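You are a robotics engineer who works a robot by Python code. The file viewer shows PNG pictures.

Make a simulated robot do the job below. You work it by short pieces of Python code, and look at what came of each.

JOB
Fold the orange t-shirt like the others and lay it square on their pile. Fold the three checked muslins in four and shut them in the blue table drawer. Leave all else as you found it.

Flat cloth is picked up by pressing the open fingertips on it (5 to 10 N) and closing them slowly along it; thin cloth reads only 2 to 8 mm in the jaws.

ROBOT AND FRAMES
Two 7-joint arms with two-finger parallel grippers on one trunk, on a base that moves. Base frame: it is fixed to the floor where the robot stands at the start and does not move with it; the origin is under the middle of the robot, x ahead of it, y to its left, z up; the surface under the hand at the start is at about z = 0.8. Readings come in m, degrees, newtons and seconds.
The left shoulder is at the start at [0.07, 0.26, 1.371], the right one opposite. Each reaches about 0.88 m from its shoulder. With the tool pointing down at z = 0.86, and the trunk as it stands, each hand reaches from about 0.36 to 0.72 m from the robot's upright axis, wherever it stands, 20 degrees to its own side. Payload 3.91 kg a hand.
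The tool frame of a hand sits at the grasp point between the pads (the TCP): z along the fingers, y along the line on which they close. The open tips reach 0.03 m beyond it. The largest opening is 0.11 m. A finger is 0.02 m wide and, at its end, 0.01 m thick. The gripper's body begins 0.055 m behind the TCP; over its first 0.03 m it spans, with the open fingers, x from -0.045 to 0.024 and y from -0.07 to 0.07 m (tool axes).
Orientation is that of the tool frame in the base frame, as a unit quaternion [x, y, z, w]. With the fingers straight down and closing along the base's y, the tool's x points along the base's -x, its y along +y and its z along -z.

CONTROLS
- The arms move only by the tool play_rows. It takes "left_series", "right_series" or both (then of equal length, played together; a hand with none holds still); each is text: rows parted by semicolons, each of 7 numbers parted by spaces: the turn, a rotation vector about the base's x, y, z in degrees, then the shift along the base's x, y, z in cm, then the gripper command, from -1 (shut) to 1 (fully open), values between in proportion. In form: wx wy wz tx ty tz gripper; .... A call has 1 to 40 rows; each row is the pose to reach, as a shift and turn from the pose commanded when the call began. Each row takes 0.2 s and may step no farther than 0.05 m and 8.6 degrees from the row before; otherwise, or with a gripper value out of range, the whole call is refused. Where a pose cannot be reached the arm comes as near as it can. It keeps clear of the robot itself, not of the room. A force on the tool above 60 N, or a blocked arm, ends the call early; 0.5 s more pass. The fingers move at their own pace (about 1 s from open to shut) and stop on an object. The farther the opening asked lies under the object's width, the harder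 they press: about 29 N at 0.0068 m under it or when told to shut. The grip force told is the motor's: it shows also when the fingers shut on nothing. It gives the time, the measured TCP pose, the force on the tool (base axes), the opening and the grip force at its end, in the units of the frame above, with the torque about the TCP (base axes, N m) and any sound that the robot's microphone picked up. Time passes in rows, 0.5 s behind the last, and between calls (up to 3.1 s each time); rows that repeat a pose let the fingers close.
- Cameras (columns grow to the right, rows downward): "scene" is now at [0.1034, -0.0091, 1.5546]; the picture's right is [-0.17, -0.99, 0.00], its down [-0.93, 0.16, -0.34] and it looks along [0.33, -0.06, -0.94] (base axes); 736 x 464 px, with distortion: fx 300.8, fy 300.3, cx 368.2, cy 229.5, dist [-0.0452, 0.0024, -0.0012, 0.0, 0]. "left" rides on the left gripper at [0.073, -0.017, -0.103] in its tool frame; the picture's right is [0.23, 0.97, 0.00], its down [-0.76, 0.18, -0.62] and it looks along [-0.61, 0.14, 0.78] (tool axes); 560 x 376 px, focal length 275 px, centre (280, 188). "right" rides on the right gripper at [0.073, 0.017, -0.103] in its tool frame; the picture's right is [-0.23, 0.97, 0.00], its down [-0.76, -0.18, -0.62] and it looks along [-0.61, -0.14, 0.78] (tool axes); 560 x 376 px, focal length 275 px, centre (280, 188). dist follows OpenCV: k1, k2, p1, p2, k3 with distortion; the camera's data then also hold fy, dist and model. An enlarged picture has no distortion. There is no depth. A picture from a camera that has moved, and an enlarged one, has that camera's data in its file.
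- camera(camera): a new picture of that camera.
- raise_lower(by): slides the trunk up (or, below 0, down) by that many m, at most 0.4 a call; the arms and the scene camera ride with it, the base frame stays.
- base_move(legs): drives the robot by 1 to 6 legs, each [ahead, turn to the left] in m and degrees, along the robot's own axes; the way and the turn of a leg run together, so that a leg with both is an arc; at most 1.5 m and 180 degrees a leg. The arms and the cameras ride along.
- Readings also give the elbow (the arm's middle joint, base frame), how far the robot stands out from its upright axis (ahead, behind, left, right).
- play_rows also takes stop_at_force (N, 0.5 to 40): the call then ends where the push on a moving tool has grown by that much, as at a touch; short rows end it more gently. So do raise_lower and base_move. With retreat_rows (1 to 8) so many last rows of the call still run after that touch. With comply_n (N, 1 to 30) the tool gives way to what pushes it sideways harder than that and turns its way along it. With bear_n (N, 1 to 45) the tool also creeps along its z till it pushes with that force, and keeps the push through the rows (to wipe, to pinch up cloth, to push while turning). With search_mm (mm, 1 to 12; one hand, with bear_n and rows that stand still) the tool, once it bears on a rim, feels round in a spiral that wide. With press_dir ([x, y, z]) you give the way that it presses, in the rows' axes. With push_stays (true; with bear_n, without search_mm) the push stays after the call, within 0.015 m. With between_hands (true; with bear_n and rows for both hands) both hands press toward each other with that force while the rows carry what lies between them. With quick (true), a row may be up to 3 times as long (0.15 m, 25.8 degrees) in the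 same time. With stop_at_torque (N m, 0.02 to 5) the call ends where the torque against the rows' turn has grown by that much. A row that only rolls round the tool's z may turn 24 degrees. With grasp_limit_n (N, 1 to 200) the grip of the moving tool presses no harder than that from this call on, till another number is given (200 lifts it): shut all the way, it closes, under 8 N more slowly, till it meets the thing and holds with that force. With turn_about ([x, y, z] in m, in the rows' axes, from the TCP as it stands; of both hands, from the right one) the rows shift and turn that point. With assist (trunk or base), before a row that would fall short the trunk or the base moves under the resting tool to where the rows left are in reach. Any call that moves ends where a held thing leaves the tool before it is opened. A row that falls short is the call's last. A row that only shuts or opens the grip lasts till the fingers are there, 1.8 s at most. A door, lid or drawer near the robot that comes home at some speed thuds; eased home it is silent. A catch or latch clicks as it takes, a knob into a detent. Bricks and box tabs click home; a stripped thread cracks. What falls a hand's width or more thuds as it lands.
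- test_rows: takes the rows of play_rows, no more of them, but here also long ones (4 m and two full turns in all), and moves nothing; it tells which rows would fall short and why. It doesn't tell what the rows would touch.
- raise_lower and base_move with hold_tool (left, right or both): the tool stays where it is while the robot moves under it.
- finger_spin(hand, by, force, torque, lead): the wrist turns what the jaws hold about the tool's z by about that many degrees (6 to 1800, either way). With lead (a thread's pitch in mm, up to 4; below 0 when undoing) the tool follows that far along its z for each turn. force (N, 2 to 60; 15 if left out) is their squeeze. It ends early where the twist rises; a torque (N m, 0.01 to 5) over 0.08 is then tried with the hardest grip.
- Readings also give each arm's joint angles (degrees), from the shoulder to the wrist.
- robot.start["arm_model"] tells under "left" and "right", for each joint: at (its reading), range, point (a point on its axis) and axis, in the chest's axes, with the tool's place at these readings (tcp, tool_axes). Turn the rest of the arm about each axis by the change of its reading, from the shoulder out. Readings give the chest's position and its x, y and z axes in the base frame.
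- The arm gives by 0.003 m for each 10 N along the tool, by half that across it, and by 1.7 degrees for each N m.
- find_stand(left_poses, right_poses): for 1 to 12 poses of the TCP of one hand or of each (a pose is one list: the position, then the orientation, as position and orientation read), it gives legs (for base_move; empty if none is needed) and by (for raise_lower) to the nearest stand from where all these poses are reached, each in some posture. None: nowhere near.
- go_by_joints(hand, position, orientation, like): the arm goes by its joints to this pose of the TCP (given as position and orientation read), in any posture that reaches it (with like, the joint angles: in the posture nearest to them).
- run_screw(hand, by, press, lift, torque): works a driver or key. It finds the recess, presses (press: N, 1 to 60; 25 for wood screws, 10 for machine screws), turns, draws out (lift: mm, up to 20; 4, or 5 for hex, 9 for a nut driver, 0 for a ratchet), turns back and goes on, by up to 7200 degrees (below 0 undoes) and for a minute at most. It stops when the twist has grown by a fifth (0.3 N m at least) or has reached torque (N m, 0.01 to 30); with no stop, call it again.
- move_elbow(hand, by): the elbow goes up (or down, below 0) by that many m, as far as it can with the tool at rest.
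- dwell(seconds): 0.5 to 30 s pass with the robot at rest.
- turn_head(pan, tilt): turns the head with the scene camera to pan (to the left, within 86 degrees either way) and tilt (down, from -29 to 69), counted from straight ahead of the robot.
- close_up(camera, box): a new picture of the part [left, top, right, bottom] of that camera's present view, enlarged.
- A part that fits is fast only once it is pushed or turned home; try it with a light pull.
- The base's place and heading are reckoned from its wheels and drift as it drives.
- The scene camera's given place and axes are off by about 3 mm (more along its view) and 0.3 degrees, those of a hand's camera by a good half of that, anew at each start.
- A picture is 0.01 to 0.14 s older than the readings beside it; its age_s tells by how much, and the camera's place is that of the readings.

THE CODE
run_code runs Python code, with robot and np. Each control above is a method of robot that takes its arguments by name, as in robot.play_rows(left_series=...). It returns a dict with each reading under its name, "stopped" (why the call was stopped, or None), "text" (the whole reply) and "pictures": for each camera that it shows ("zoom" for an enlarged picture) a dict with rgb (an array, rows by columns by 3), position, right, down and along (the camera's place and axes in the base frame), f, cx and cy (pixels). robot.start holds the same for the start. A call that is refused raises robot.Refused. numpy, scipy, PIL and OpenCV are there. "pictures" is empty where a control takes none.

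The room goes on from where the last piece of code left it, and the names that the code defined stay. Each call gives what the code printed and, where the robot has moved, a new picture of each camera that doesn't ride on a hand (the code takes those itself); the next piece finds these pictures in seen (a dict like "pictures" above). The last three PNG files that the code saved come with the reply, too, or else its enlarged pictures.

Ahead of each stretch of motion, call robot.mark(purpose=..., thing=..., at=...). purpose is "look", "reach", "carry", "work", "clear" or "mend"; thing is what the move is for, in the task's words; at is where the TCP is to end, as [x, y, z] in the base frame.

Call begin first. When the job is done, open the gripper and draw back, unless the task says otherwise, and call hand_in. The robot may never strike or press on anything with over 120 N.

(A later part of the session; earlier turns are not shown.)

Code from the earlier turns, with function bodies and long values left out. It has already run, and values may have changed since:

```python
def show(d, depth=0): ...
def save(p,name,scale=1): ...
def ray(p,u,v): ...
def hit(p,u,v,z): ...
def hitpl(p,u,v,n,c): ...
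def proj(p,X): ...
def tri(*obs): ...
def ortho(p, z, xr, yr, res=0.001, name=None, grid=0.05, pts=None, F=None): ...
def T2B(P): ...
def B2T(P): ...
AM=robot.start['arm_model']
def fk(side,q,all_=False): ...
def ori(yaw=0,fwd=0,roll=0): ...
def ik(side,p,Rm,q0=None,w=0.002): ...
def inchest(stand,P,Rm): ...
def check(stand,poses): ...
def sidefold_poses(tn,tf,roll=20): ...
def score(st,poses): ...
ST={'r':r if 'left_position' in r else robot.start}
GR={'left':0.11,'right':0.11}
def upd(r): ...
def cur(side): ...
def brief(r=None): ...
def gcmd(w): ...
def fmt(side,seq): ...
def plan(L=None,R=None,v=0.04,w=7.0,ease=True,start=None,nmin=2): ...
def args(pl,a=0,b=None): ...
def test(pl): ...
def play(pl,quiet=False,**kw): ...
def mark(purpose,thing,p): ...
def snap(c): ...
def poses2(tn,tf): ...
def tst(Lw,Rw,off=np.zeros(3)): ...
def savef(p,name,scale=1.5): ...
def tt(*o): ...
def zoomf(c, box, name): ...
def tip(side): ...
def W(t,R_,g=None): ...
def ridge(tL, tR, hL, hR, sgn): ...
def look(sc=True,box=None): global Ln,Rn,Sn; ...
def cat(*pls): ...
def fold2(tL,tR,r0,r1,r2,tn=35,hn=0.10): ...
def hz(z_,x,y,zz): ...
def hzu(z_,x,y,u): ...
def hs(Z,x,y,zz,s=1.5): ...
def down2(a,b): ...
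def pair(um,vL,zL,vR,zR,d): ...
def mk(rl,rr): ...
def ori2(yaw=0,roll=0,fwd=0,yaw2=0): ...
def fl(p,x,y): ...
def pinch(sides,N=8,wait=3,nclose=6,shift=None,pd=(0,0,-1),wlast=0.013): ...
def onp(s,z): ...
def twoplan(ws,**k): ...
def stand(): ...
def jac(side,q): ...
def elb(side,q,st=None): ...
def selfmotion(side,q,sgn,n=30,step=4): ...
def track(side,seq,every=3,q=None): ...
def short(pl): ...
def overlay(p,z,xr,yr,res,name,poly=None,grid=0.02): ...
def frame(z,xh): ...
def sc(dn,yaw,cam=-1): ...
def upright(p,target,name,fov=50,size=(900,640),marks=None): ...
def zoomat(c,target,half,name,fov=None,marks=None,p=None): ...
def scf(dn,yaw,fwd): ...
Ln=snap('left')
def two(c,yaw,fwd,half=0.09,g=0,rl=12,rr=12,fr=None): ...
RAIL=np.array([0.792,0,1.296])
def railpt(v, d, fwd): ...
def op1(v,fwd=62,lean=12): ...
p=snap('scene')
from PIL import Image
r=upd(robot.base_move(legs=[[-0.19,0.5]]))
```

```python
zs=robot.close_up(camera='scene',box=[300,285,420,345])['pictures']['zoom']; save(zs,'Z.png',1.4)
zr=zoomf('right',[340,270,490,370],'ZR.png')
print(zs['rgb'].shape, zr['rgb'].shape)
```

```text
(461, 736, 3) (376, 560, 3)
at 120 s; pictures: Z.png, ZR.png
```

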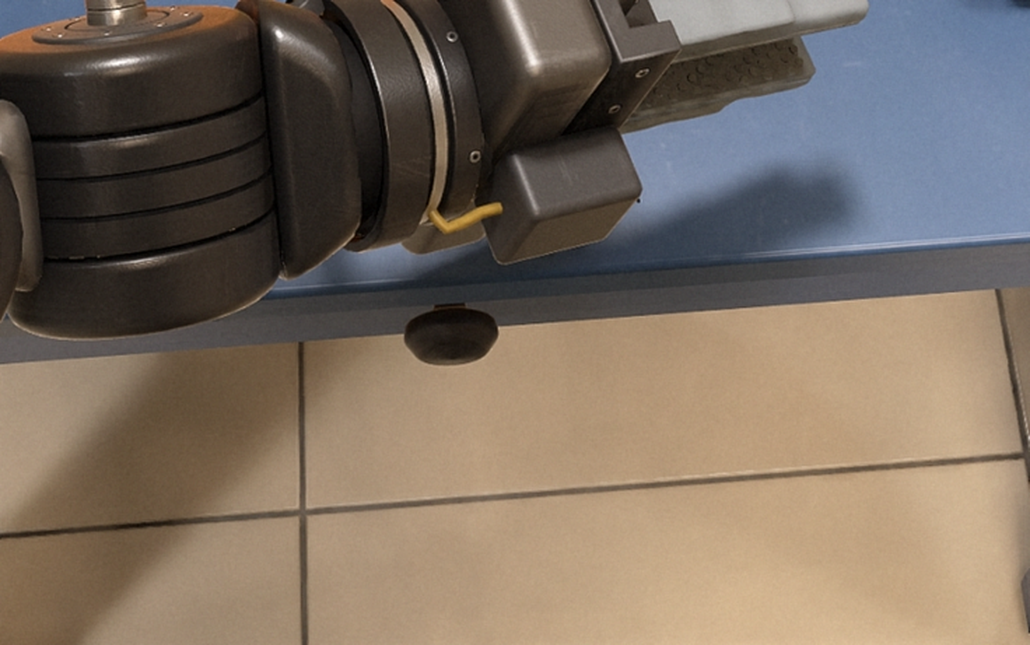

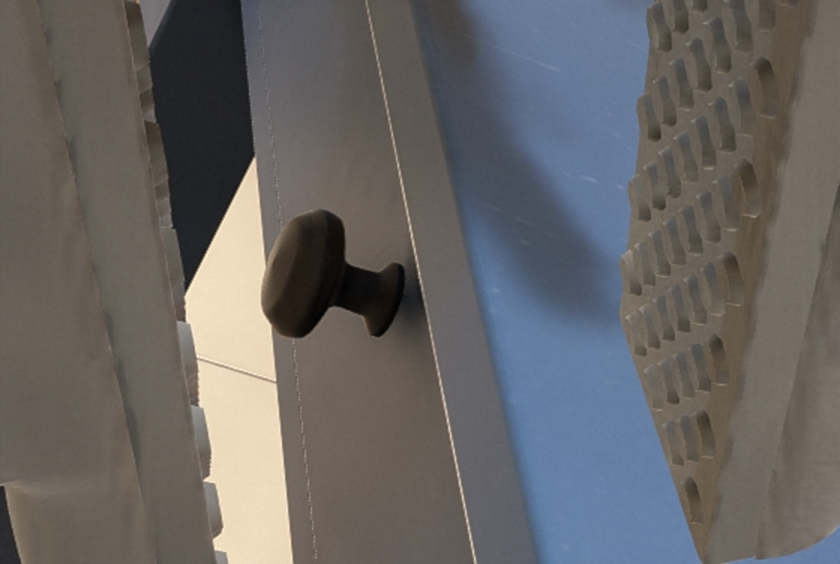

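```python
K,e=tt((zs,451/1.4,336/1.4),fl(zr,304,273)); print('knob head',K,e)
d=np.linalg.norm(T2B(K)-np.array(zs['position'])); print('diam',94/1.4/zs['f']*((T2B(K)-np.array(zs['position']))@np.array(zs['along'])))
def onv(p,x,y,v):
    o,dd=ray(*fl(p,x,y)); o=B2T(o); dd=B2T(dd); return np.round(o+dd*(v-o[1])/dd[1],4)
def onu(p,x,y,u):
    o,dd=ray(*fl(p,x,y)); o=B2T(o); dd=B2T(dd); return np.round(o+dd*(u-o[0])/dd[0],4)
print('base of knob',onv(zr,386,300,K[1]),'front',onv(zr,265,268,K[1]),'back of head',onv(zr,340,285,K[1]))
ub=onv(zr,388,300,K[1])[0]
print('drawer lower edge',onu(zr,275,380,ub),onu(zr,290,560,ub),onu(zr,250,100,ub))
print('table edge',hz(zr,480,300,0.8),hz(zr,535,555,0.8), 'under edge', onu(zr,422,300,0.355))
print('scene table edge',hs(zs,300,285,0.8,1.4),hs(zs,1000,235,0.8,1.4))
print('column foot',hz(Rn,20,408,0.28),hz(Rn,20,408,0.2),'rim',hz(Rn,185,470,0.28),hz(Rn,185,470,0.2))
```

```text
knob head [0.3738 0.0639 0.7019] [0.0019 0.0019]
diam 0.03424916783083867
base of knob [0.3993 0.0639 0.7021] front [0.3656 0.0639 0.7002] back of head [0.386  0.0639 0.7022]
drawer lower edge [0.3998 0.1115 0.6364] [0.3998 0.0366 0.6338] [0.3998 0.2667 0.6406]
table edge [ 0.354 -0.089  0.8  ] [ 0.353 -0.159  0.8  ] under edge [ 0.355  -0.0632  0.781 ]
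scene table edge [0.36 0.11 0.8 ] [ 0.356 -0.122  0.8  ]
column foot [-0.103  0.137  0.28 ] [-0.137  0.2    0.2  ] rim [0.169 0.076 0.28 ] [0.165 0.132 0.2  ]
at 120 s; pictures: none, as the robot has not moved
```

```python
zy=robot.close_up(camera='scene',box=[150,25,310,140])['pictures']['zoom']; save(zy,'Z1.png',1.4)
zp=robot.close_up(camera='scene',box=[270,25,420,135])['pictures']['zoom']; save(zp,'Z2.png',1.4)
zg=robot.close_up(camera='scene',box=[380,15,540,130])['pictures']['zoom']; save(zg,'Z3.png',1.4)
print(RAIL)
```

```text
[0.792 0.    1.296]
at 120 s; pictures: Z1.png, Z2.png, Z3.png
```

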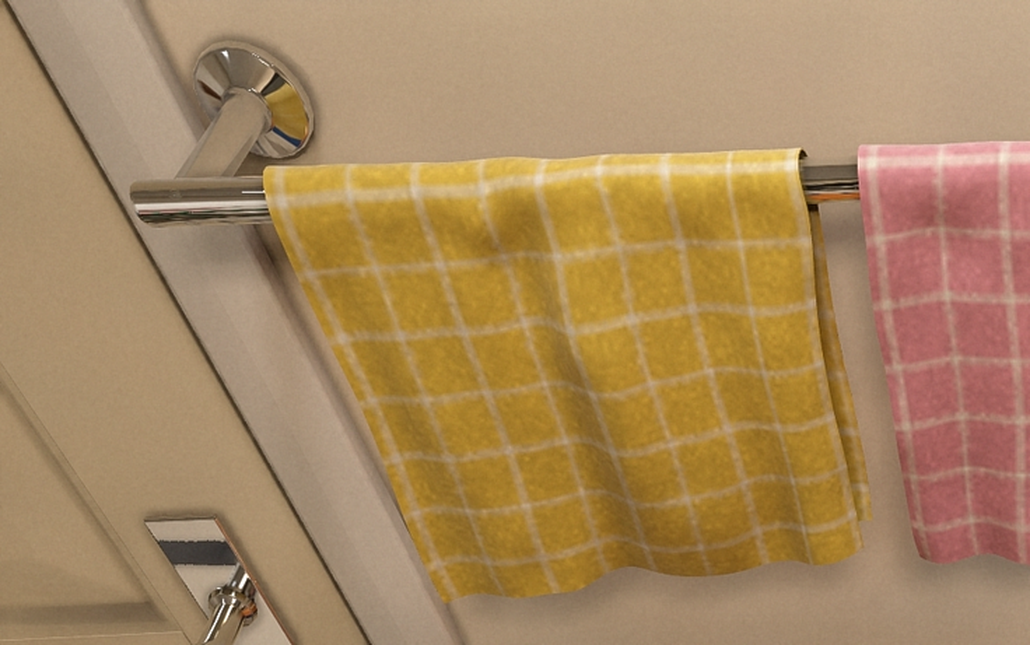

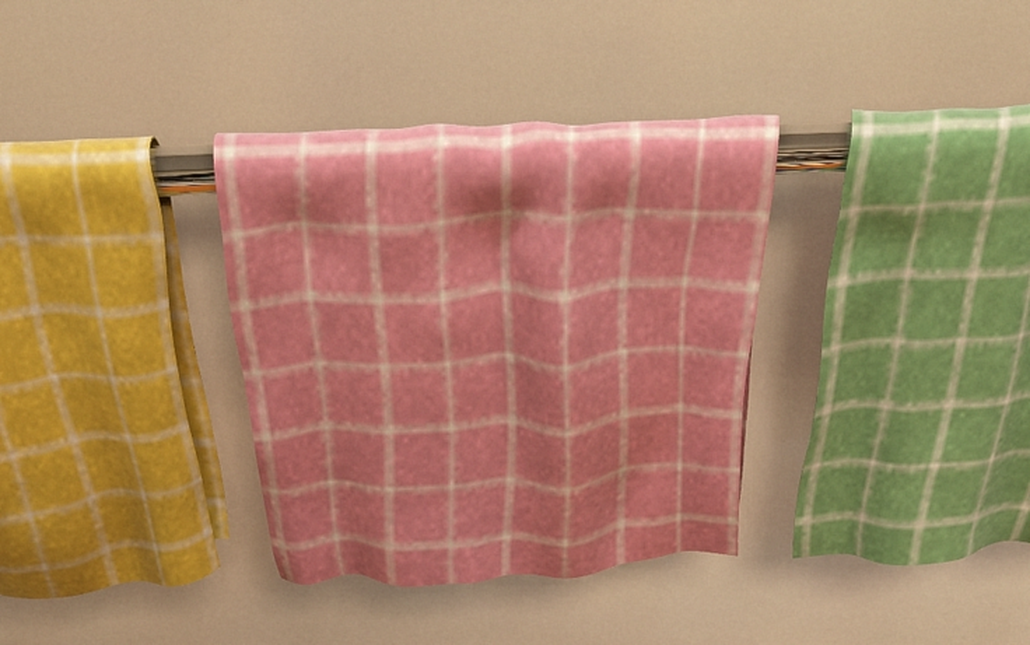

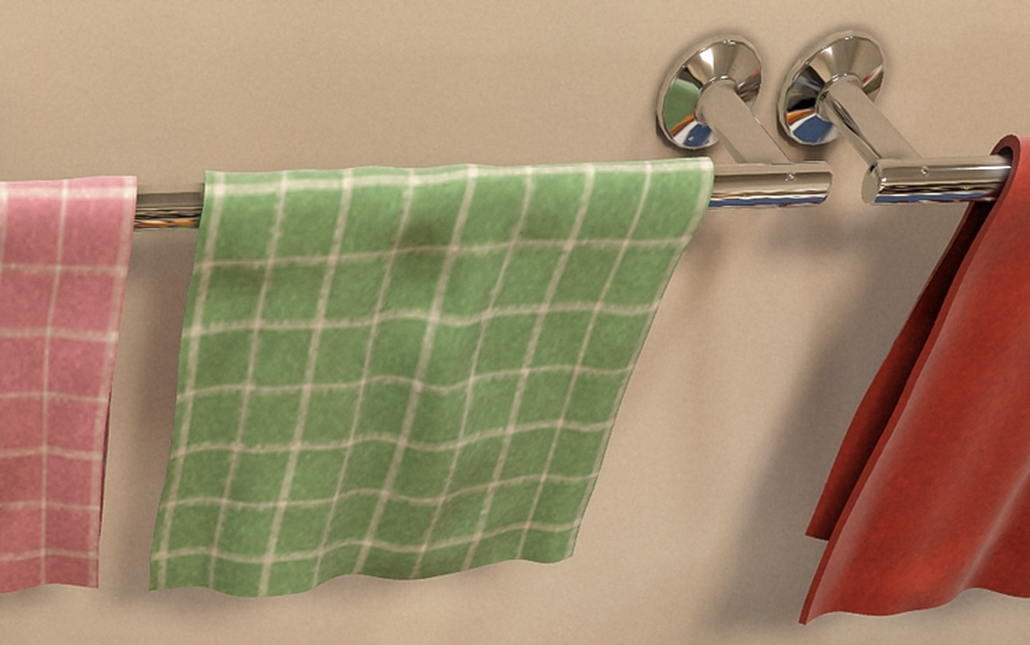

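```python
def su(p,x,y,u,s=1.4):
    o,dd=ray(p,x/s,y/s); o=B2T(o); dd=B2T(dd); return np.round(o+dd*(u-o[0])/dd[0],4)
print('rail',su(zy,200,201,0.792),su(zy,830,184,0.792),su(zp,815,153,0.792),su(zg,770,186,0.792))
print('diam',su(zp,815,132,0.792)[2]-su(zp,815,174,0.792)[2])
print('yellow',su(zy,266,180,0.787),su(zy,799,165,0.787),su(zy,443,601,0.785),su(zy,862,550,0.785))
print('pink',su(zp,215,145,0.787),su(zp,779,130,0.787),su(zp,283,580,0.785),su(zp,738,554,0.785))
print('green',su(zg,204,185,0.787),su(zg,712,172,0.787),su(zg,150,590,0.785),su(zg,573,559,0.785))
def knobR(yaw,pitch):
    y_,p_=np.radians([yaw,pitch]); z=np.array([np.cos(y_)*np.cos(p_),-np.sin(y_)*np.cos(p_),-np.sin(p_)])
    return frame(z,[np.sin(y_),np.cos(y_),0])
KN=np.array([0.374,0.064,0.702])
for dz in (0.17,0.22):
  for yaw,pitch in ((30,15),(45,15),(55,15),(45,30),(30,30)):
    Rk=knobR(yaw,pitch); up=np.array([0,0,dz]); t=KN+0.010*Rk[:,2]
    pl=plan(L=[W(t-0.08*Rk[:,2]+up,Rk,0.06),W(t+up,Rk,0.06),W(t+up-[0.27,0,0],Rk,0.0)])
    print(dz,yaw,pitch,len(pl['left']),short(pl))
```

```text
rail [0.792  0.4284 1.2983] [0.792  0.1656 1.2945] [ 0.792  -0.0903  1.2929] [ 0.792  -0.3606  1.2929]
diam 0.016100000000000003
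yellow [0.787  0.3953 1.3076] [0.787  0.176  1.3048] [0.785  0.4093 1.101 ] [0.785  0.1881 1.118 ]
pink [0.787  0.1501 1.3074] [ 0.787  -0.074   1.3044] [0.785  0.1583 1.1106] [ 0.785  -0.0655  1.1114]
green [ 0.787  -0.1033  1.3052] [ 0.787  -0.3289  1.3019] [ 0.785  -0.0935  1.1075] [ 0.785  -0.322   1.1125]
0.17 30 15 26 OK
0.17 45 15 23 OK
0.17 55 15 22 OK
0.17 45 30 22 OK
0.17 30 30 26 OK
0.22 30 15 26 OK
0.22 45 15 23 OK
0.22 55 15 22 OK
0.22 45 30 22 OK
0.22 30 30 26 OK
at 120 s; pictures: scene
```

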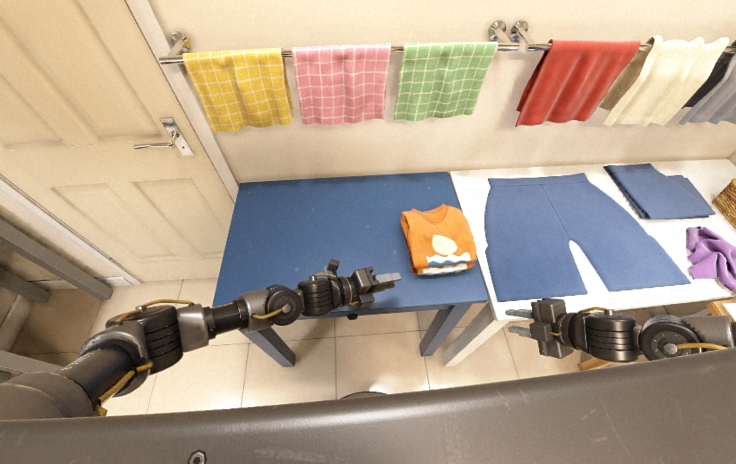

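```python
VM=dict(yellow=0.2857,pink=0.038,green=-0.216)
RAIL=np.array([0.792,0,1.2945])
for st in [(-0.062,0.049,0,1.27),(-0.02,0.049,0,1.27)]:
    print('stand',st)
    ps=[]
    for nm,v in VM.items():
        for fwd in (65,):
            l,r_=two(railpt(v,0.015,fwd),0,fwd); ps+=[(nm,'left',l[0],l[1]),(nm,'right',r_[0],r_[1])]
    l,r_=two((0.66,0.09,1.0),0,40); ps+=[('lay0','left',l[0],l[1]),('lay0','right',r_[0],r_[1])]
    l,r_=two((0.44,0.09,0.81),0,20); ps+=[('lay1','left',l[0],l[1]),('lay1','right',r_[0],r_[1])]
    l,r_=two((0.21,0.064,0.66),0,5); ps+=[('drw','left',l[0],l[1]),('drw','right',r_[0],r_[1])]
    check(st,ps)
```

```text
stand (-0.062, 0.049, 0, 1.27)
yellow     left  err 0.0000 marg  31.3 [ 78  16   4  52 -53 -56 -51] elbow [0.37 0.41 1.22]
yellow     right err 0.0217 marg   0.0 [ 93 -23 -43  19 -15 -42 -30] elbow [ 0.35 -0.04  1.31]
pink       left  err 0.0000 marg  30.9 [ 89   8 -49  52 -46 -44  -5] elbow [0.39 0.34 1.29]
pink       right err 0.0000 marg  32.5 [ 87  10 -44  54 -47 -45  -9] elbow [ 0.39 -0.25  1.28]
green      left  err 0.0368 marg   0.0 [ 93 -23 -49  22 -17 -40 -23] elbow [0.35 0.14 1.31]
green      right err 0.0000 marg  32.7 [ 78  16  11  50 -51 -58 -59] elbow [ 0.37 -0.32  1.22]
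lay0       left  err 0.0001 marg  13.0 [ 63  21 -47  82 -71 -48  23] elbow [0.34 0.42 1.13]
lay0       right err 0.0000 marg  19.3 [ 72  14 -65  77 -65 -45  35] elbow [ 0.37 -0.28  1.17]
lay1       left  err 0.0000 marg  18.3 [   8   -4  -19  109   36  -97 -108] elbow [0.09 0.27 0.9 ]
lay1       right err 0.0000 marg  18.2 [ 11  -5 -31 104  30 -93 -90] elbow [ 0.11 -0.16  0.91]
drw        left  err 0.0000 marg  21.5 [-18  -1  -8 108 -49 -80 -34] elbow [-0.08  0.3   0.9 ]
drw        right err 0.0000 marg  26.2 [-14   3 -19 106 -47 -79 -24] elbow [-0.06 -0.22  0.9 ]
stand (-0.02, 0.049, 0, 1.27)
yellow     left  err 0.0001 marg  22.0 [ 82  33 -33  67 -62 -34  -9] elbow [0.38 0.5  1.25]
yellow     right err 0.0001 marg   1.9 [ 93 -21 -47  30 -24 -51 -19] elbow [ 0.39 -0.05  1.31]
pink       left  err 0.0000 marg  29.0 [ 84  10 -40  67 -55 -54  -1] elbow [0.43 0.35 1.25]
pink       right err 0.0000 marg  27.5 [ 82  11 -37  68 -56 -55  -2] elbow [ 0.42 -0.27  1.25]
green      left  err 0.0118 marg   0.0 [ 94 -23 -51  27 -23 -48 -15] elbow [0.39 0.14 1.31]
green      right err 0.0000 marg  27.0 [ 88  39 -48  66 -57 -23  -3] elbow [ 0.36 -0.43  1.28]
lay0       left  err 0.0000 marg  13.6 [  34   -9  -10  100   25  -93 -106] elbow [0.28 0.24 0.98]
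lay0       right err 0.0001 marg  22.3 [ 84  18 -87  90 -62 -38  57] elbow [ 0.42 -0.3   1.23]
lay1       left  err 0.0000 marg  17.1 [   4    1  -26  116   39  -98 -104] elbow [0.1  0.3  0.89]
lay1       right err 0.0000 marg  19.8 [  9   1 -39 111  33 -95 -85] elbow [ 0.13 -0.2   0.9 ]
drw        left  err 0.0001 marg  25.9 [  0  26 -50 111 -58 -67  22] elbow [0.07 0.45 0.92]
drw        right err 0.0000 marg  34.4 [-12  14 -34 110 -50 -75  -4] elbow [-0.   -0.29  0.9 ]
at 120 s; pictures: none, as the robot has not moved
```

```python
Rk=knobR(33,10); up=np.array([0,0,0.15]); tK=KN+0.008*Rk[:,2]
Lw=W(tK-0.08*Rk[:,2]+up,Rk,0.055)
Rw=two((0.56,-0.08,1.20),0,50,g=0.035)[1]
pl=plan(L=[Lw],R=[Rw]); print(len(pl['left']),short(pl))
print(short(plan(L=[W(tK-0.08*Rk[:,2]+up,Rk,0.06),W(tK+up,Rk,0.06),W(tK+up-[0.27,0,0],Rk,0.0)])))
track('right',pl['right']); track('left',pl['left'])
```

```text
13 OK
OK
right 1 [ 0.252 -0.319  0.953] [ 27  79 -91 122   4 -22  -8] 0.0 [ 0.05 -0.58  1.33]
right 4 [ 0.324 -0.283  1.02 ] [ 38  76 -85 129  -9 -33   3] 0.0 [ 0.08 -0.57  1.33]
right 7 [ 0.403 -0.243  1.094] [ 55  68 -80 131 -32 -42  24] 0.0 [ 0.15 -0.55  1.33]
right 10 [ 0.482 -0.204  1.167] [ 71  56 -79 127 -52 -44  43] 0.0 [ 0.23 -0.51  1.35]
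right 13 [ 0.538 -0.176  1.219] [ 79  48 -78 120 -60 -44  50] 0.0 [ 0.28 -0.47  1.37]
left 1 [ 0.377 -0.028  0.924] [ 34  19 -86  83  -1  -1 -56] 0.0 [0.21 0.4  1.12]
left 4 [0.355 0.009 0.91 ] [ 25  23 -84  87  11  -3 -61] 0.0 [0.16 0.43 1.1 ]
left 7 [0.331 0.05  0.895] [ 15  25 -82  89  24  -1 -65] 0.0 [0.1  0.44 1.08]
left 10 [0.307 0.09  0.88 ] [  6  26 -80  87  36   3 -67] 0.0 [0.05 0.44 1.07]
left 13 [0.29  0.119 0.87 ] [  0  25 -77  85  43   7 -66] 0.0 [0.02 0.44 1.06]
at 120 s; pictures: scene
```

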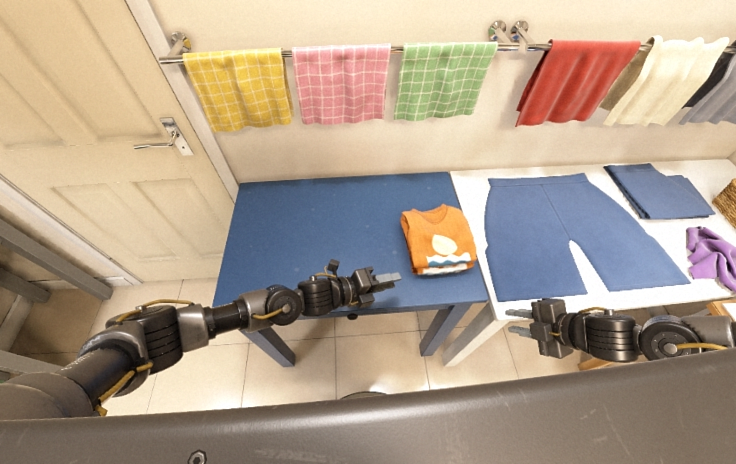

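```python
mark('reach','blue table drawer knob',W(tK,Rk)[0])
r=play(pl)
if not r['stopped']:
    r=upd(robot.raise_lower(by=round(1.27-r['chest position'][2],3))); brief(r)
z=look(box=[250,230,470,370])
```

```text
t 122.9 stopped None base [-0.0418, 0.069, -21.7] chest z 1.4212
  left [0.2887 0.1189 0.8702] z [ 0.83 -0.53 -0.17] y [ 0.14 -0.1   0.98] F [0.4 0.7 0.4] open 0.0546 gf 0.0 q [  0  24 -76  85  43   8 -66] el [0.01 0.44 1.06]
  right [ 0.5368 -0.1763  1.2199] z [ 0.75  0.2  -0.63] y [-0.64  0.   -0.77] F [-0.5 -0.3  0.5] open 0.0348 gf 0.0 q [ 78  47 -76 120 -62 -44  50] el [ 0.28 -0.47  1.37]
  > left joints allow a turn about the tool's z of: [120.0, -280.0]
  > right joints allow a turn about the tool's z of: [120.0, -220.0]
t 125.3 stopped None base [-0.0418, 0.069, -21.6] chest z 1.2705
  left [0.2884 0.1189 0.7196] z [ 0.83 -0.53 -0.17] y [ 0.14 -0.1   0.98] F [0.1 0.9 0.4] open 0.0546 gf 0.1 q [  1  24 -78  85  44   7 -66] el [0.02 0.44 0.91]
  right [ 0.5364 -0.1756  1.0686] z [ 0.75  0.2  -0.63] y [-0.64  0.   -0.77] F [-0.6 -0.2  0.3] open 0.0348 gf 0.0 q [ 78  47 -77 120 -62 -44  50] el [ 0.28 -0.47  1.22]
at 125 s; pictures: scene, L.png, R.png, Z.png
```

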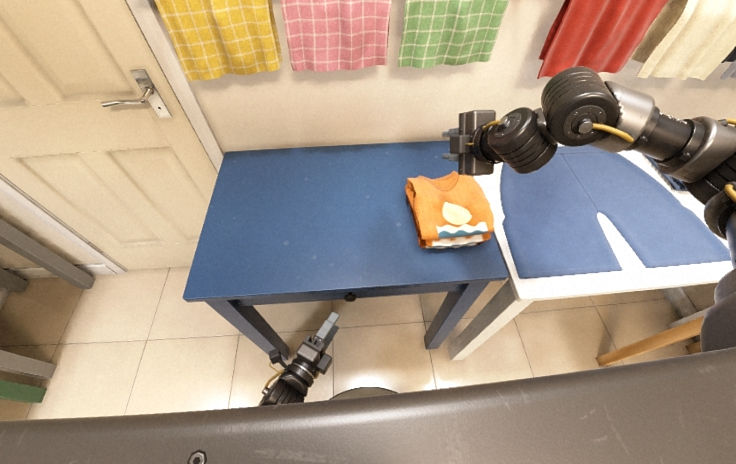

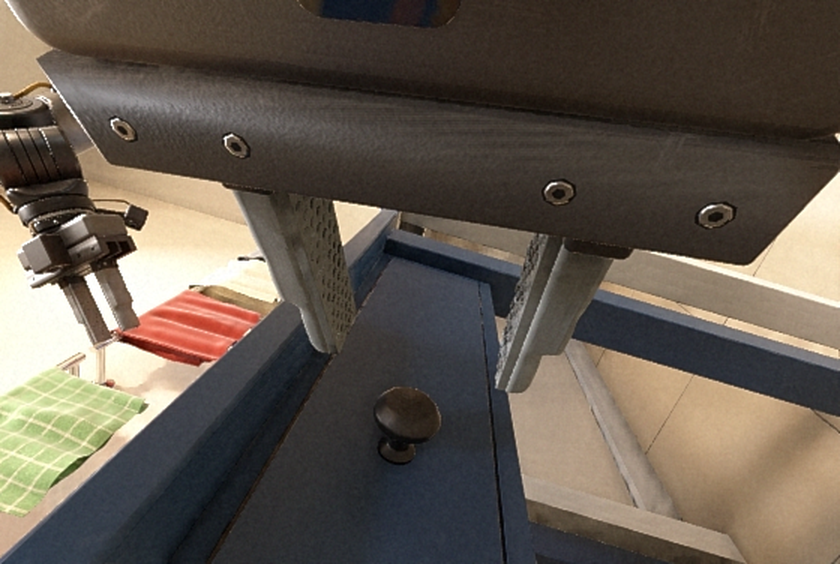

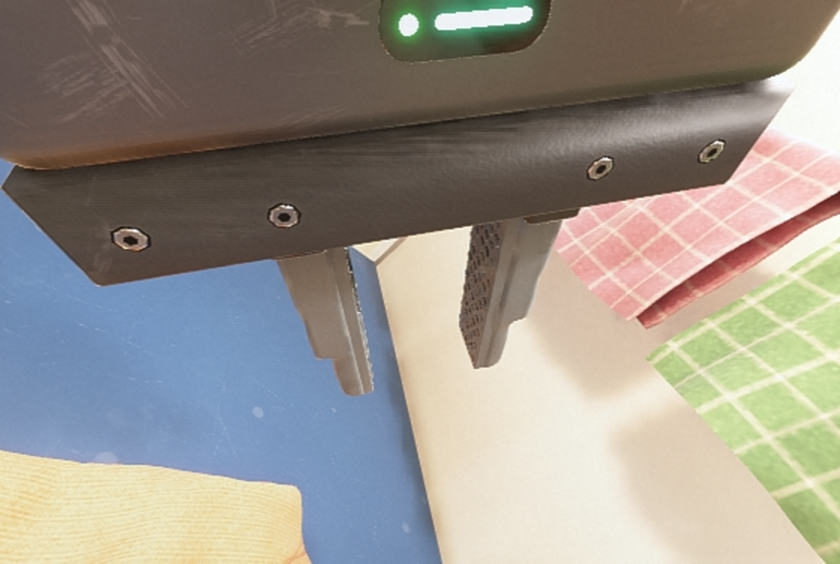

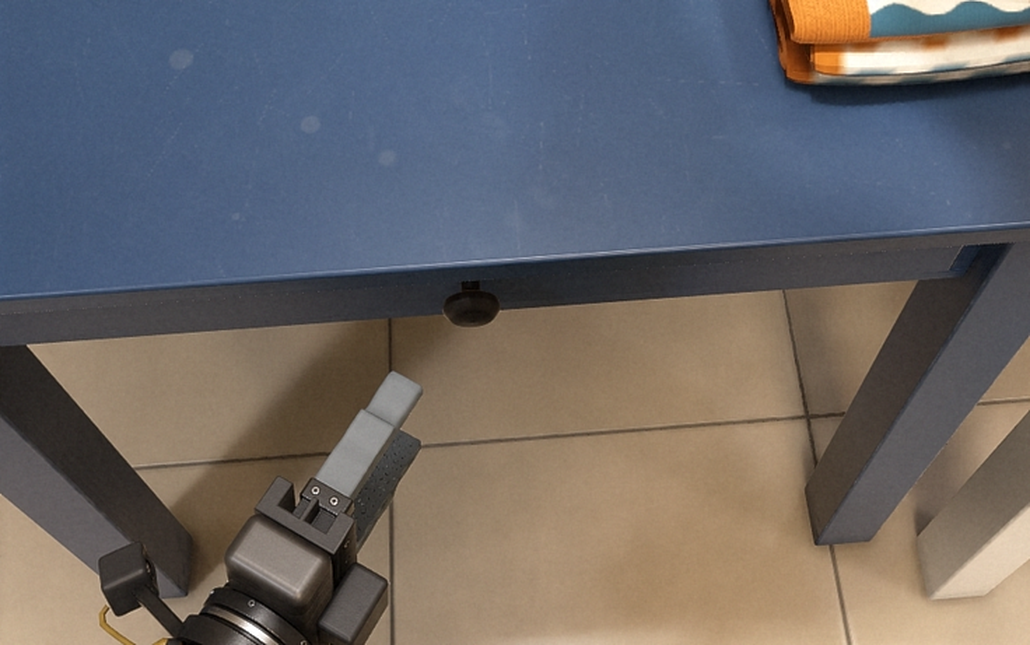

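```python
K2,e=tt(fl(Ln,407,416),(z,471/1.4,307/1.4),fl(zr,304,273)); print(K2,e)
print('drawer top/bottom',onu(Ln,215,560,0.40),onu(Ln,504,560,0.40),'right end',onu(Ln,392,255,0.40),onu(Ln,478,283,0.40))
assert np.linalg.norm(K2-KN)<0.007
KN=K2; tK=KN+0.011*Rk[:,2]
mark('reach','blue table drawer knob',W(tK,Rk)[0])
pl=plan(L=[W(tK,Rk,0.05)],v=0.025); a=pl['left'][-1]
pl['left']+=[(a[0],a[1],0.0)]; GRb=dict(GR)
r=play(pl)
z=look(box=[250,230,470,370])
```

```text
[0.3729 0.0619 0.7062] [0.0022 0.0023 0.0027]
drawer top/bottom [0.4    0.1348 0.764 ] [0.4    0.1016 0.6514] right end [ 0.4    -0.2843  0.767 ] [ 0.4    -0.2722  0.6493]
t 127.6 stopped None base [-0.0418, 0.069, -21.6] chest z 1.2705
  left [0.3581 0.0717 0.712 ] z [ 0.83 -0.53 -0.17] y [ 0.14 -0.09  0.99] F [0.3 1.4 7. ] open 0.0351 gf 28.9 q [  7  16 -75  74  38   6 -63] el [0.06 0.38 0.9 ]
  right [ 0.5363 -0.1759  1.0684] z [ 0.75  0.2  -0.63] y [-0.64  0.   -0.77] F [-0.5 -0.3  0.4] open 0.0348 gf 0.1 q [ 78  47 -77 120 -61 -44  50] el [ 0.28 -0.47  1.22]
  > left joints allow a turn about the tool's z of: [140.0, -270.0]
at 128 s; pictures: scene, L.png, R.png, Z.png
```

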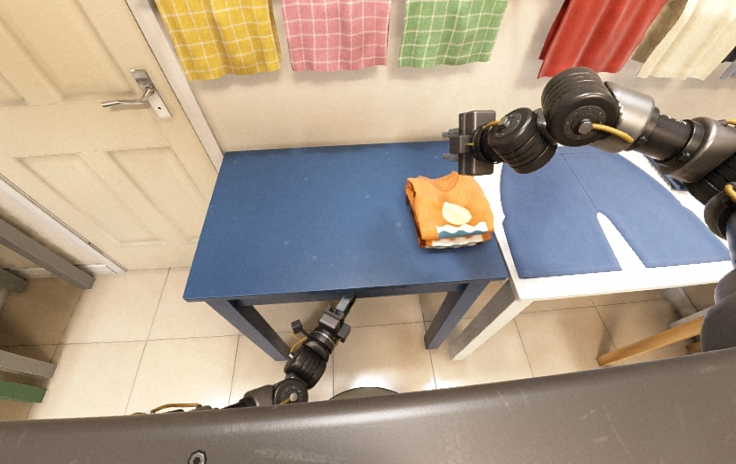

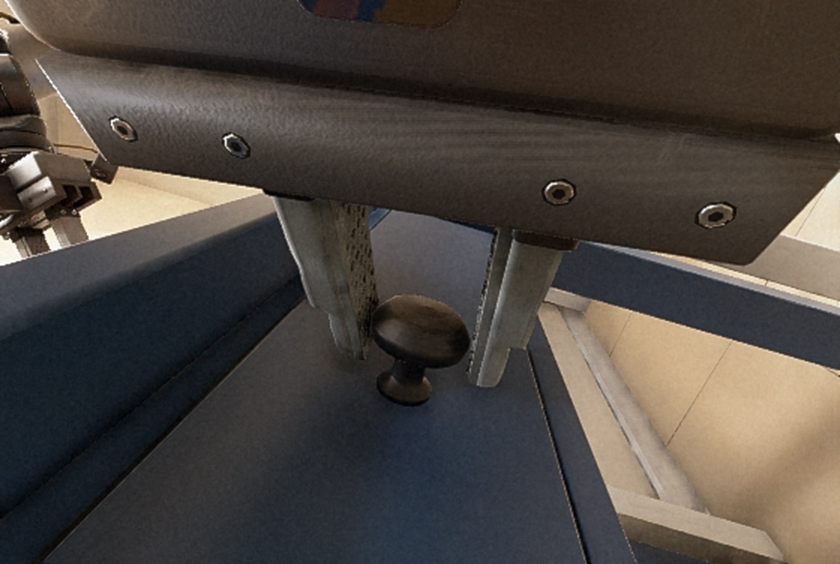

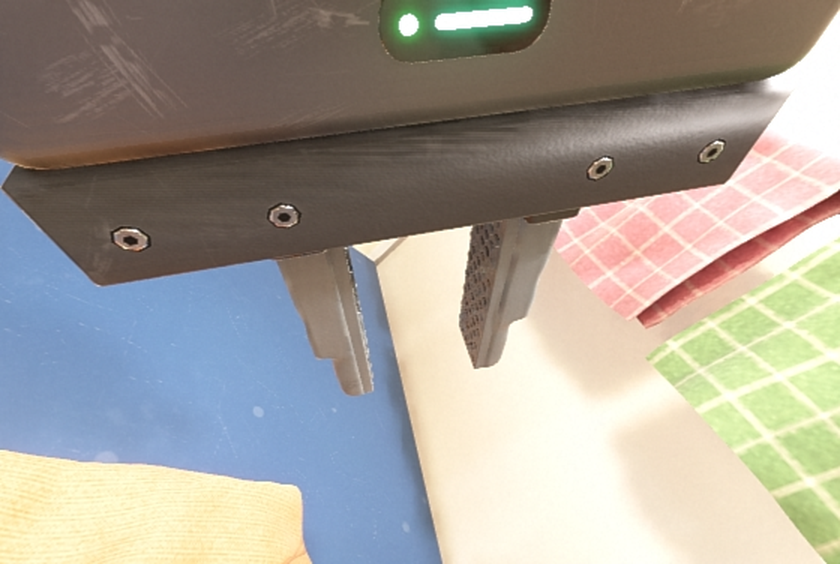

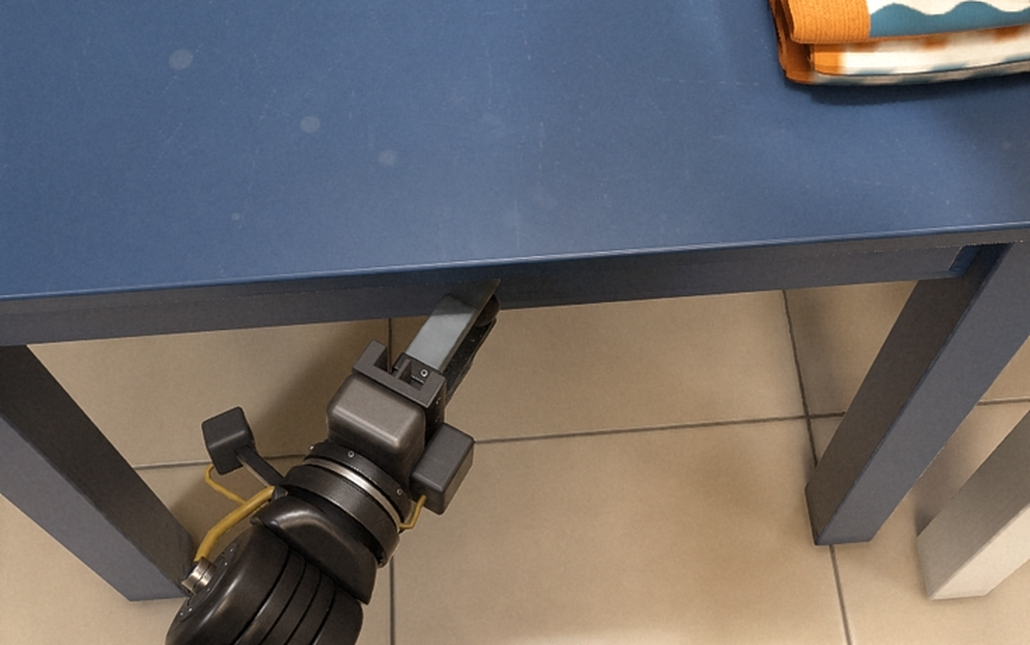

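```python
p0,R0=cur('left'); PK0=p0.copy(); RK0=R0.copy()
mark('work','blue table drawer',p0-[0.2,0,0])
pl=plan(L=[(p0+[-0.20,0,0.001],R0,0.0)],v=0.022); print(short(pl),len(pl['left']))
r=play(pl,comply_n=8)
z=look(box=[180,230,520,440])
```

```text
OK 12
t 130.5 stopped None base [-0.0418, 0.069, -21.6] chest z 1.2705
  left [0.1597 0.0741 0.7117] z [ 0.83 -0.53 -0.16] y [ 0.13 -0.09  0.99] F [3.7 4.6 5.5] open 0.0351 gf 28.8 q [-13  18 -80  82  52  16 -75] el [-0.07  0.4   0.91]
  right [ 0.5368 -0.1754  1.0682] z [ 0.75  0.2  -0.63] y [-0.64  0.   -0.77] F [-0.7 -0.3  0.3] open 0.0348 gf 0.1 q [ 78  47 -77 120 -61 -44  50] el [ 0.28 -0.47  1.22]
  > left joints allow a turn about the tool's z of: [110.0, -290.0]
at 130 s; pictures: scene, L.png, R.png, Z.png
```

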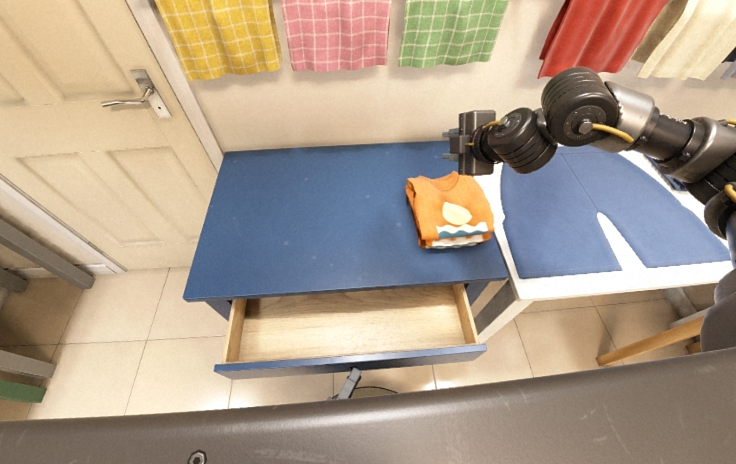

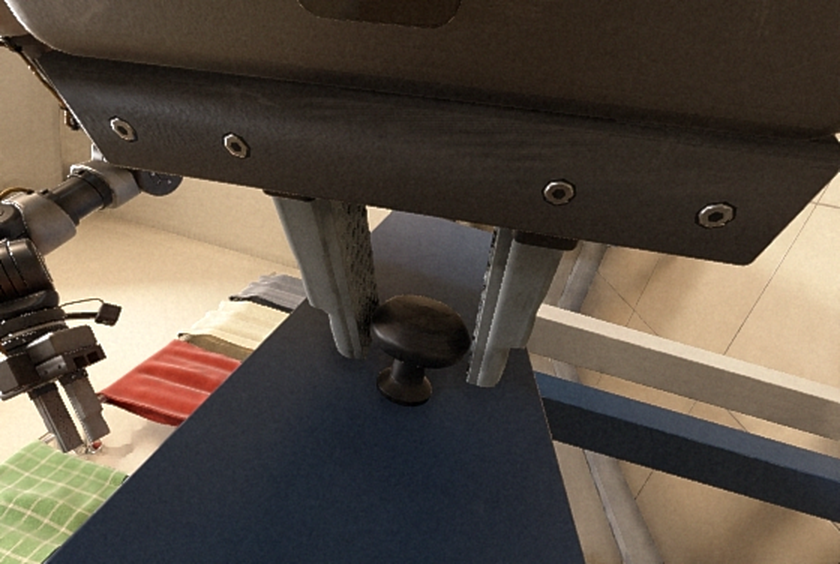

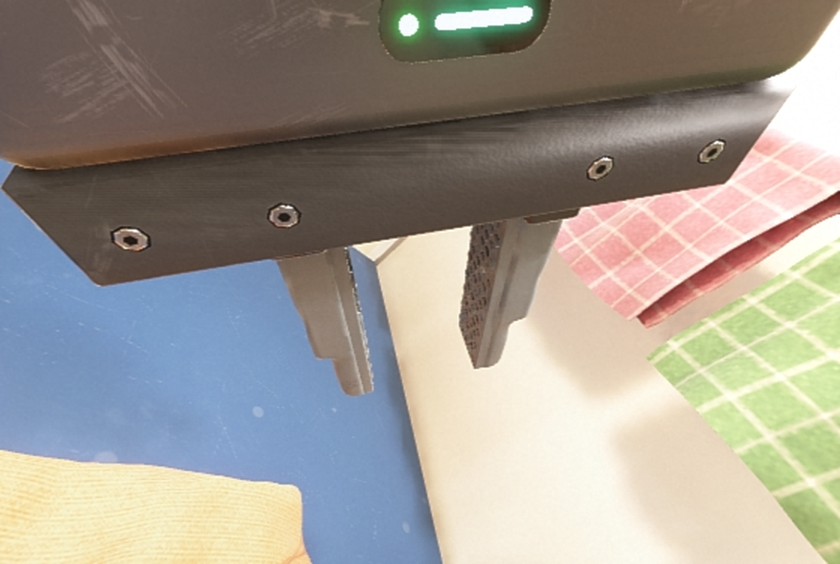

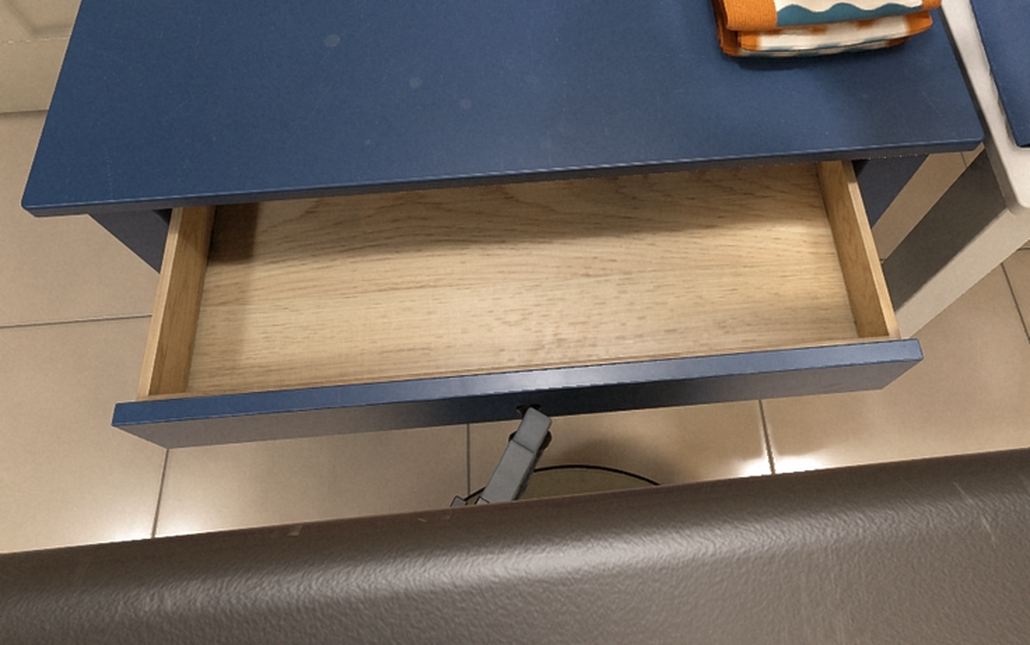

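```python
p0,R0=cur('left')
mark('work','blue table drawer',p0-[0.08,0,0])
pl=plan(L=[(p0+[-0.08,0.002,0.0005],R0,0.0)],v=0.016,ease=False); s=short(pl); print(s,len(pl['left']))
if s=='OK':
    r=play(pl,stop_at_force=10)
    z=look(box=[180,240,520,450])
```

```text
OK 6
t 134.6 stopped None base [-0.0418, 0.069, -21.6] chest z 1.2696
  left [0.0798 0.0753 0.7117] z [ 0.83 -0.53 -0.16] y [ 0.13 -0.09  0.99] F [2.9 3.2 1.8] open 0.0351 gf 29.2 q [-30  16 -62  83  35  30 -88] el [-0.17  0.38  0.94]
  right [ 0.5368 -0.1754  1.0682] z [ 0.75  0.2  -0.63] y [-0.64 -0.   -0.76] F [-0.7 -0.1  0.4] open 0.0348 gf 0.3 q [ 78  47 -77 120 -62 -44  50] el [ 0.28 -0.47  1.22]
  > left joints allow a turn about the tool's z of: [10.0, -300.0]
at 135 s; pictures: scene, L.png, R.png, Z.png
```

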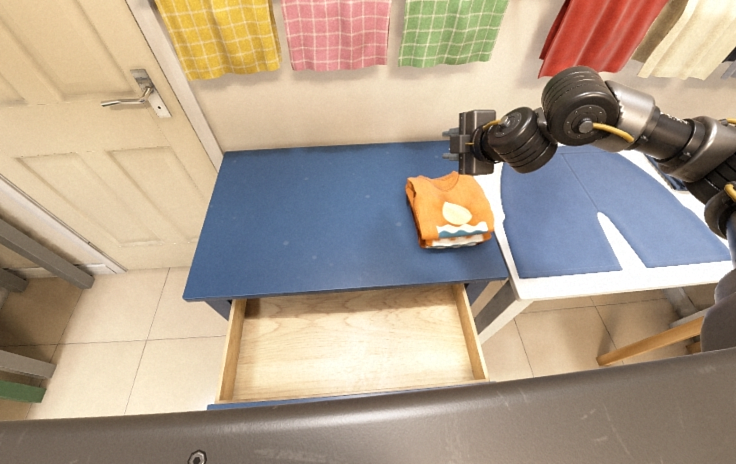

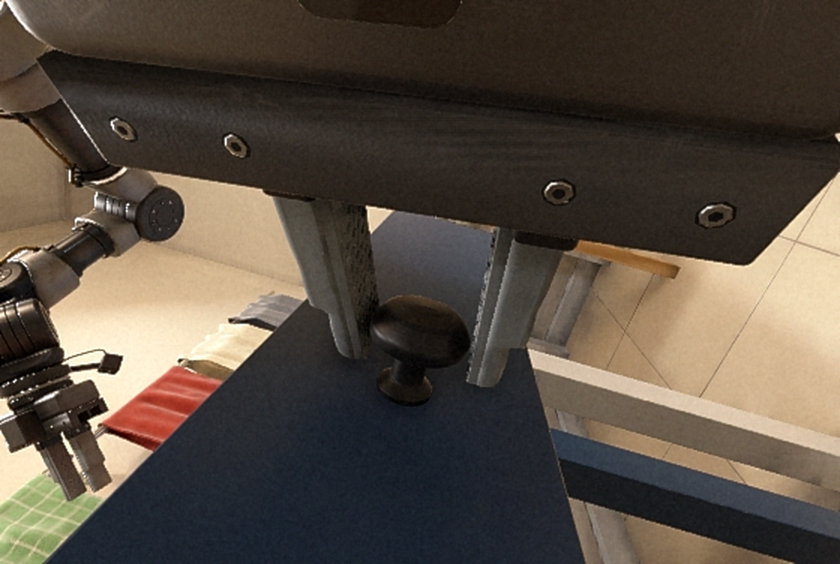

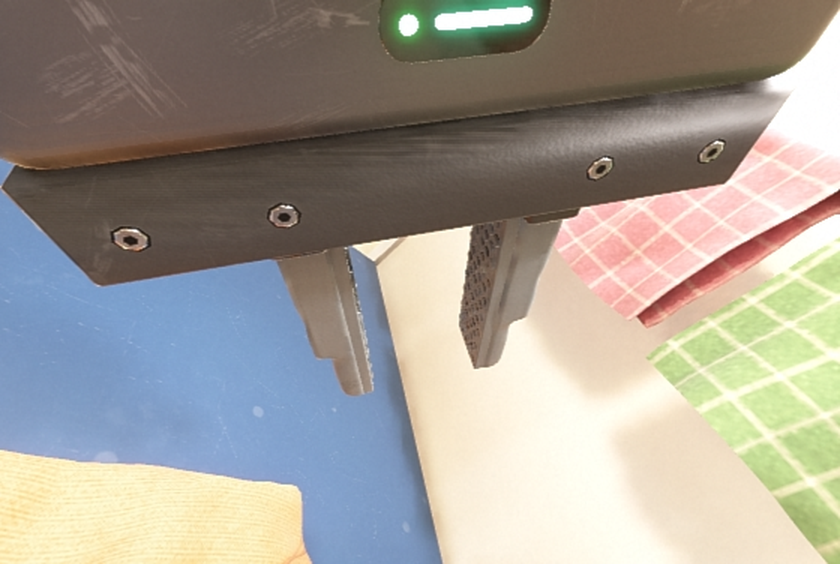

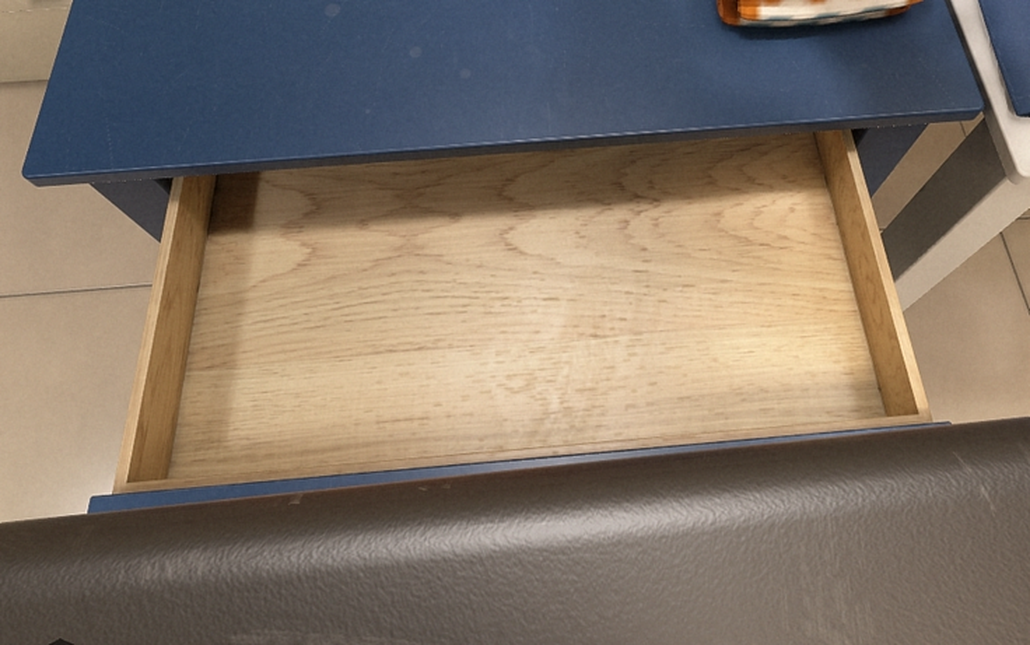

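```python
ZD=z
for zz in (0.74,0.75,0.76): print('top',zz,hs(z,127,481,zz,1.4),hs(z,187,177,zz,1.4),hs(z,917,413,zz,1.4),hs(z,840,133,zz,1.4))
for zz in (0.65,0.66,0.67): print('floor',zz,hs(z,167,479,zz,1.4),hs(z,215,177,zz,1.4),hs(z,886,415,zz,1.4),hs(z,813,135,zz,1.4))
print('front top',hs(z,91,496,0.766,1.4),hs(z,950,423,0.766,1.4))
p0,R0=cur('left'); PK1=p0.copy()
pre=two(railpt(VM['pink'],-0.07,62),0,62,g=0.04)
pR,RR=cur('right')
def exitplan(pre):
    a=plan(L=[(p0,R0,0.055)],R=[(pR,RR,0.035)],ease=False,nmin=1)
    st={s:a[s][-1] for s in a}
    Lw=[(p0+[-0.022,0.045,0.0],R0,0.055),(p0+[-0.015,0.12,0.10],R0,0.05),(np.array([0.22,0.22,0.90]),knobR(22,25),0.045),(np.array([0.52,0.17,1.10]),two((0,0,0),0,55)[0][1],0.04),pre[0]]
    Rw=[(pR,RR,0.035)]*4+[pre[1]]
    return cat(a,plan(L=Lw,R=Rw,start=st))
pl=exitplan(pre); print(len(pl['left']),short(pl)); track('left',pl['left'])
```

```text
top 0.74 [0.146 0.359 0.74 ] [0.376 0.353 0.74 ] [ 0.139 -0.225  0.74 ] [ 0.367 -0.227  0.74 ]
top 0.75 [0.144 0.354 0.75 ] [0.372 0.349 0.75 ] [ 0.138 -0.221  0.75 ] [ 0.363 -0.223  0.75 ]
top 0.76 [0.143 0.35  0.76 ] [0.368 0.345 0.76 ] [ 0.136 -0.218  0.76 ] [ 0.359 -0.22   0.76 ]
floor 0.65 [0.155 0.365 0.65 ] [0.413 0.364 0.65 ] [ 0.149 -0.232  0.65 ] [ 0.405 -0.233  0.65 ]
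floor 0.66 [0.154 0.361 0.66 ] [0.409 0.36  0.66 ] [ 0.148 -0.228  0.66 ] [ 0.401 -0.229  0.66 ]
floor 0.67 [0.152 0.358 0.67 ] [0.404 0.356 0.67 ] [ 0.147 -0.225  0.67 ] [ 0.397 -0.226  0.67 ]
front top [0.135 0.37  0.766] [ 0.127 -0.237  0.766]
36 left 16.. 21 joint 4 at its end (1 is at the shoulder); short by 0.034 m and 2.0 degrees
left 1 [0.08  0.075 0.712] [-30  16 -62  83  35  30 -88] 0.0 [-0.17  0.38  0.94]
left 4 [0.06  0.109 0.712] [-32  19 -61  84  36  33 -86] 0.0 [-0.18  0.41  0.95]
left 7 [0.061 0.179 0.776] [-38  33 -60 102  37  28 -86] 0.0 [-0.18  0.49  1.  ]
left 10 [0.095 0.208 0.843] [-40  41 -59 122  39  15 -91] 0.0 [-0.18  0.54  1.03]
left 13 [0.199 0.219 0.889] [-31  38 -53 139  41 -21 -97] 0.0 [-0.14  0.52  0.99]
left 16 [0.286 0.216 0.939] [-29  12 -17 144   1 -50 -87] 0.0059 [-0.15  0.38  0.93]
left 19 [0.372 0.202 0.991] [ -7   5 -18 143   0 -77 -83] 0.0 [-0.01  0.33  0.89]
left 22 [0.455 0.184 1.046] [ 13  -2 -16 135  -2 -91 -79] 0.0 [0.12 0.29 0.91]
left 25 [0.525 0.169 1.105] [ 28  -6 -14 124  -1 -96 -79] 0.0 [0.21 0.26 0.95]
left 28 [0.587 0.158 1.17 ] [ 41 -10 -11 112   0 -97 -81] 0.0 [0.27 0.24 1.01]
left 31 [0.642 0.147 1.239] [ 54 -12  -9  98   0 -95 -82] 0.0 [0.32 0.23 1.08]
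left 34 [0.689 0.138 1.313] [ 66 -13  -6  84   0 -90 -83] 0.0 [0.36 0.22 1.15]
left 36 [0.704 0.134 1.341] [ 71 -13  -6  79   0 -87 -83] 0.0 [0.36 0.22 1.18]
at 135 s; pictures: scene
```

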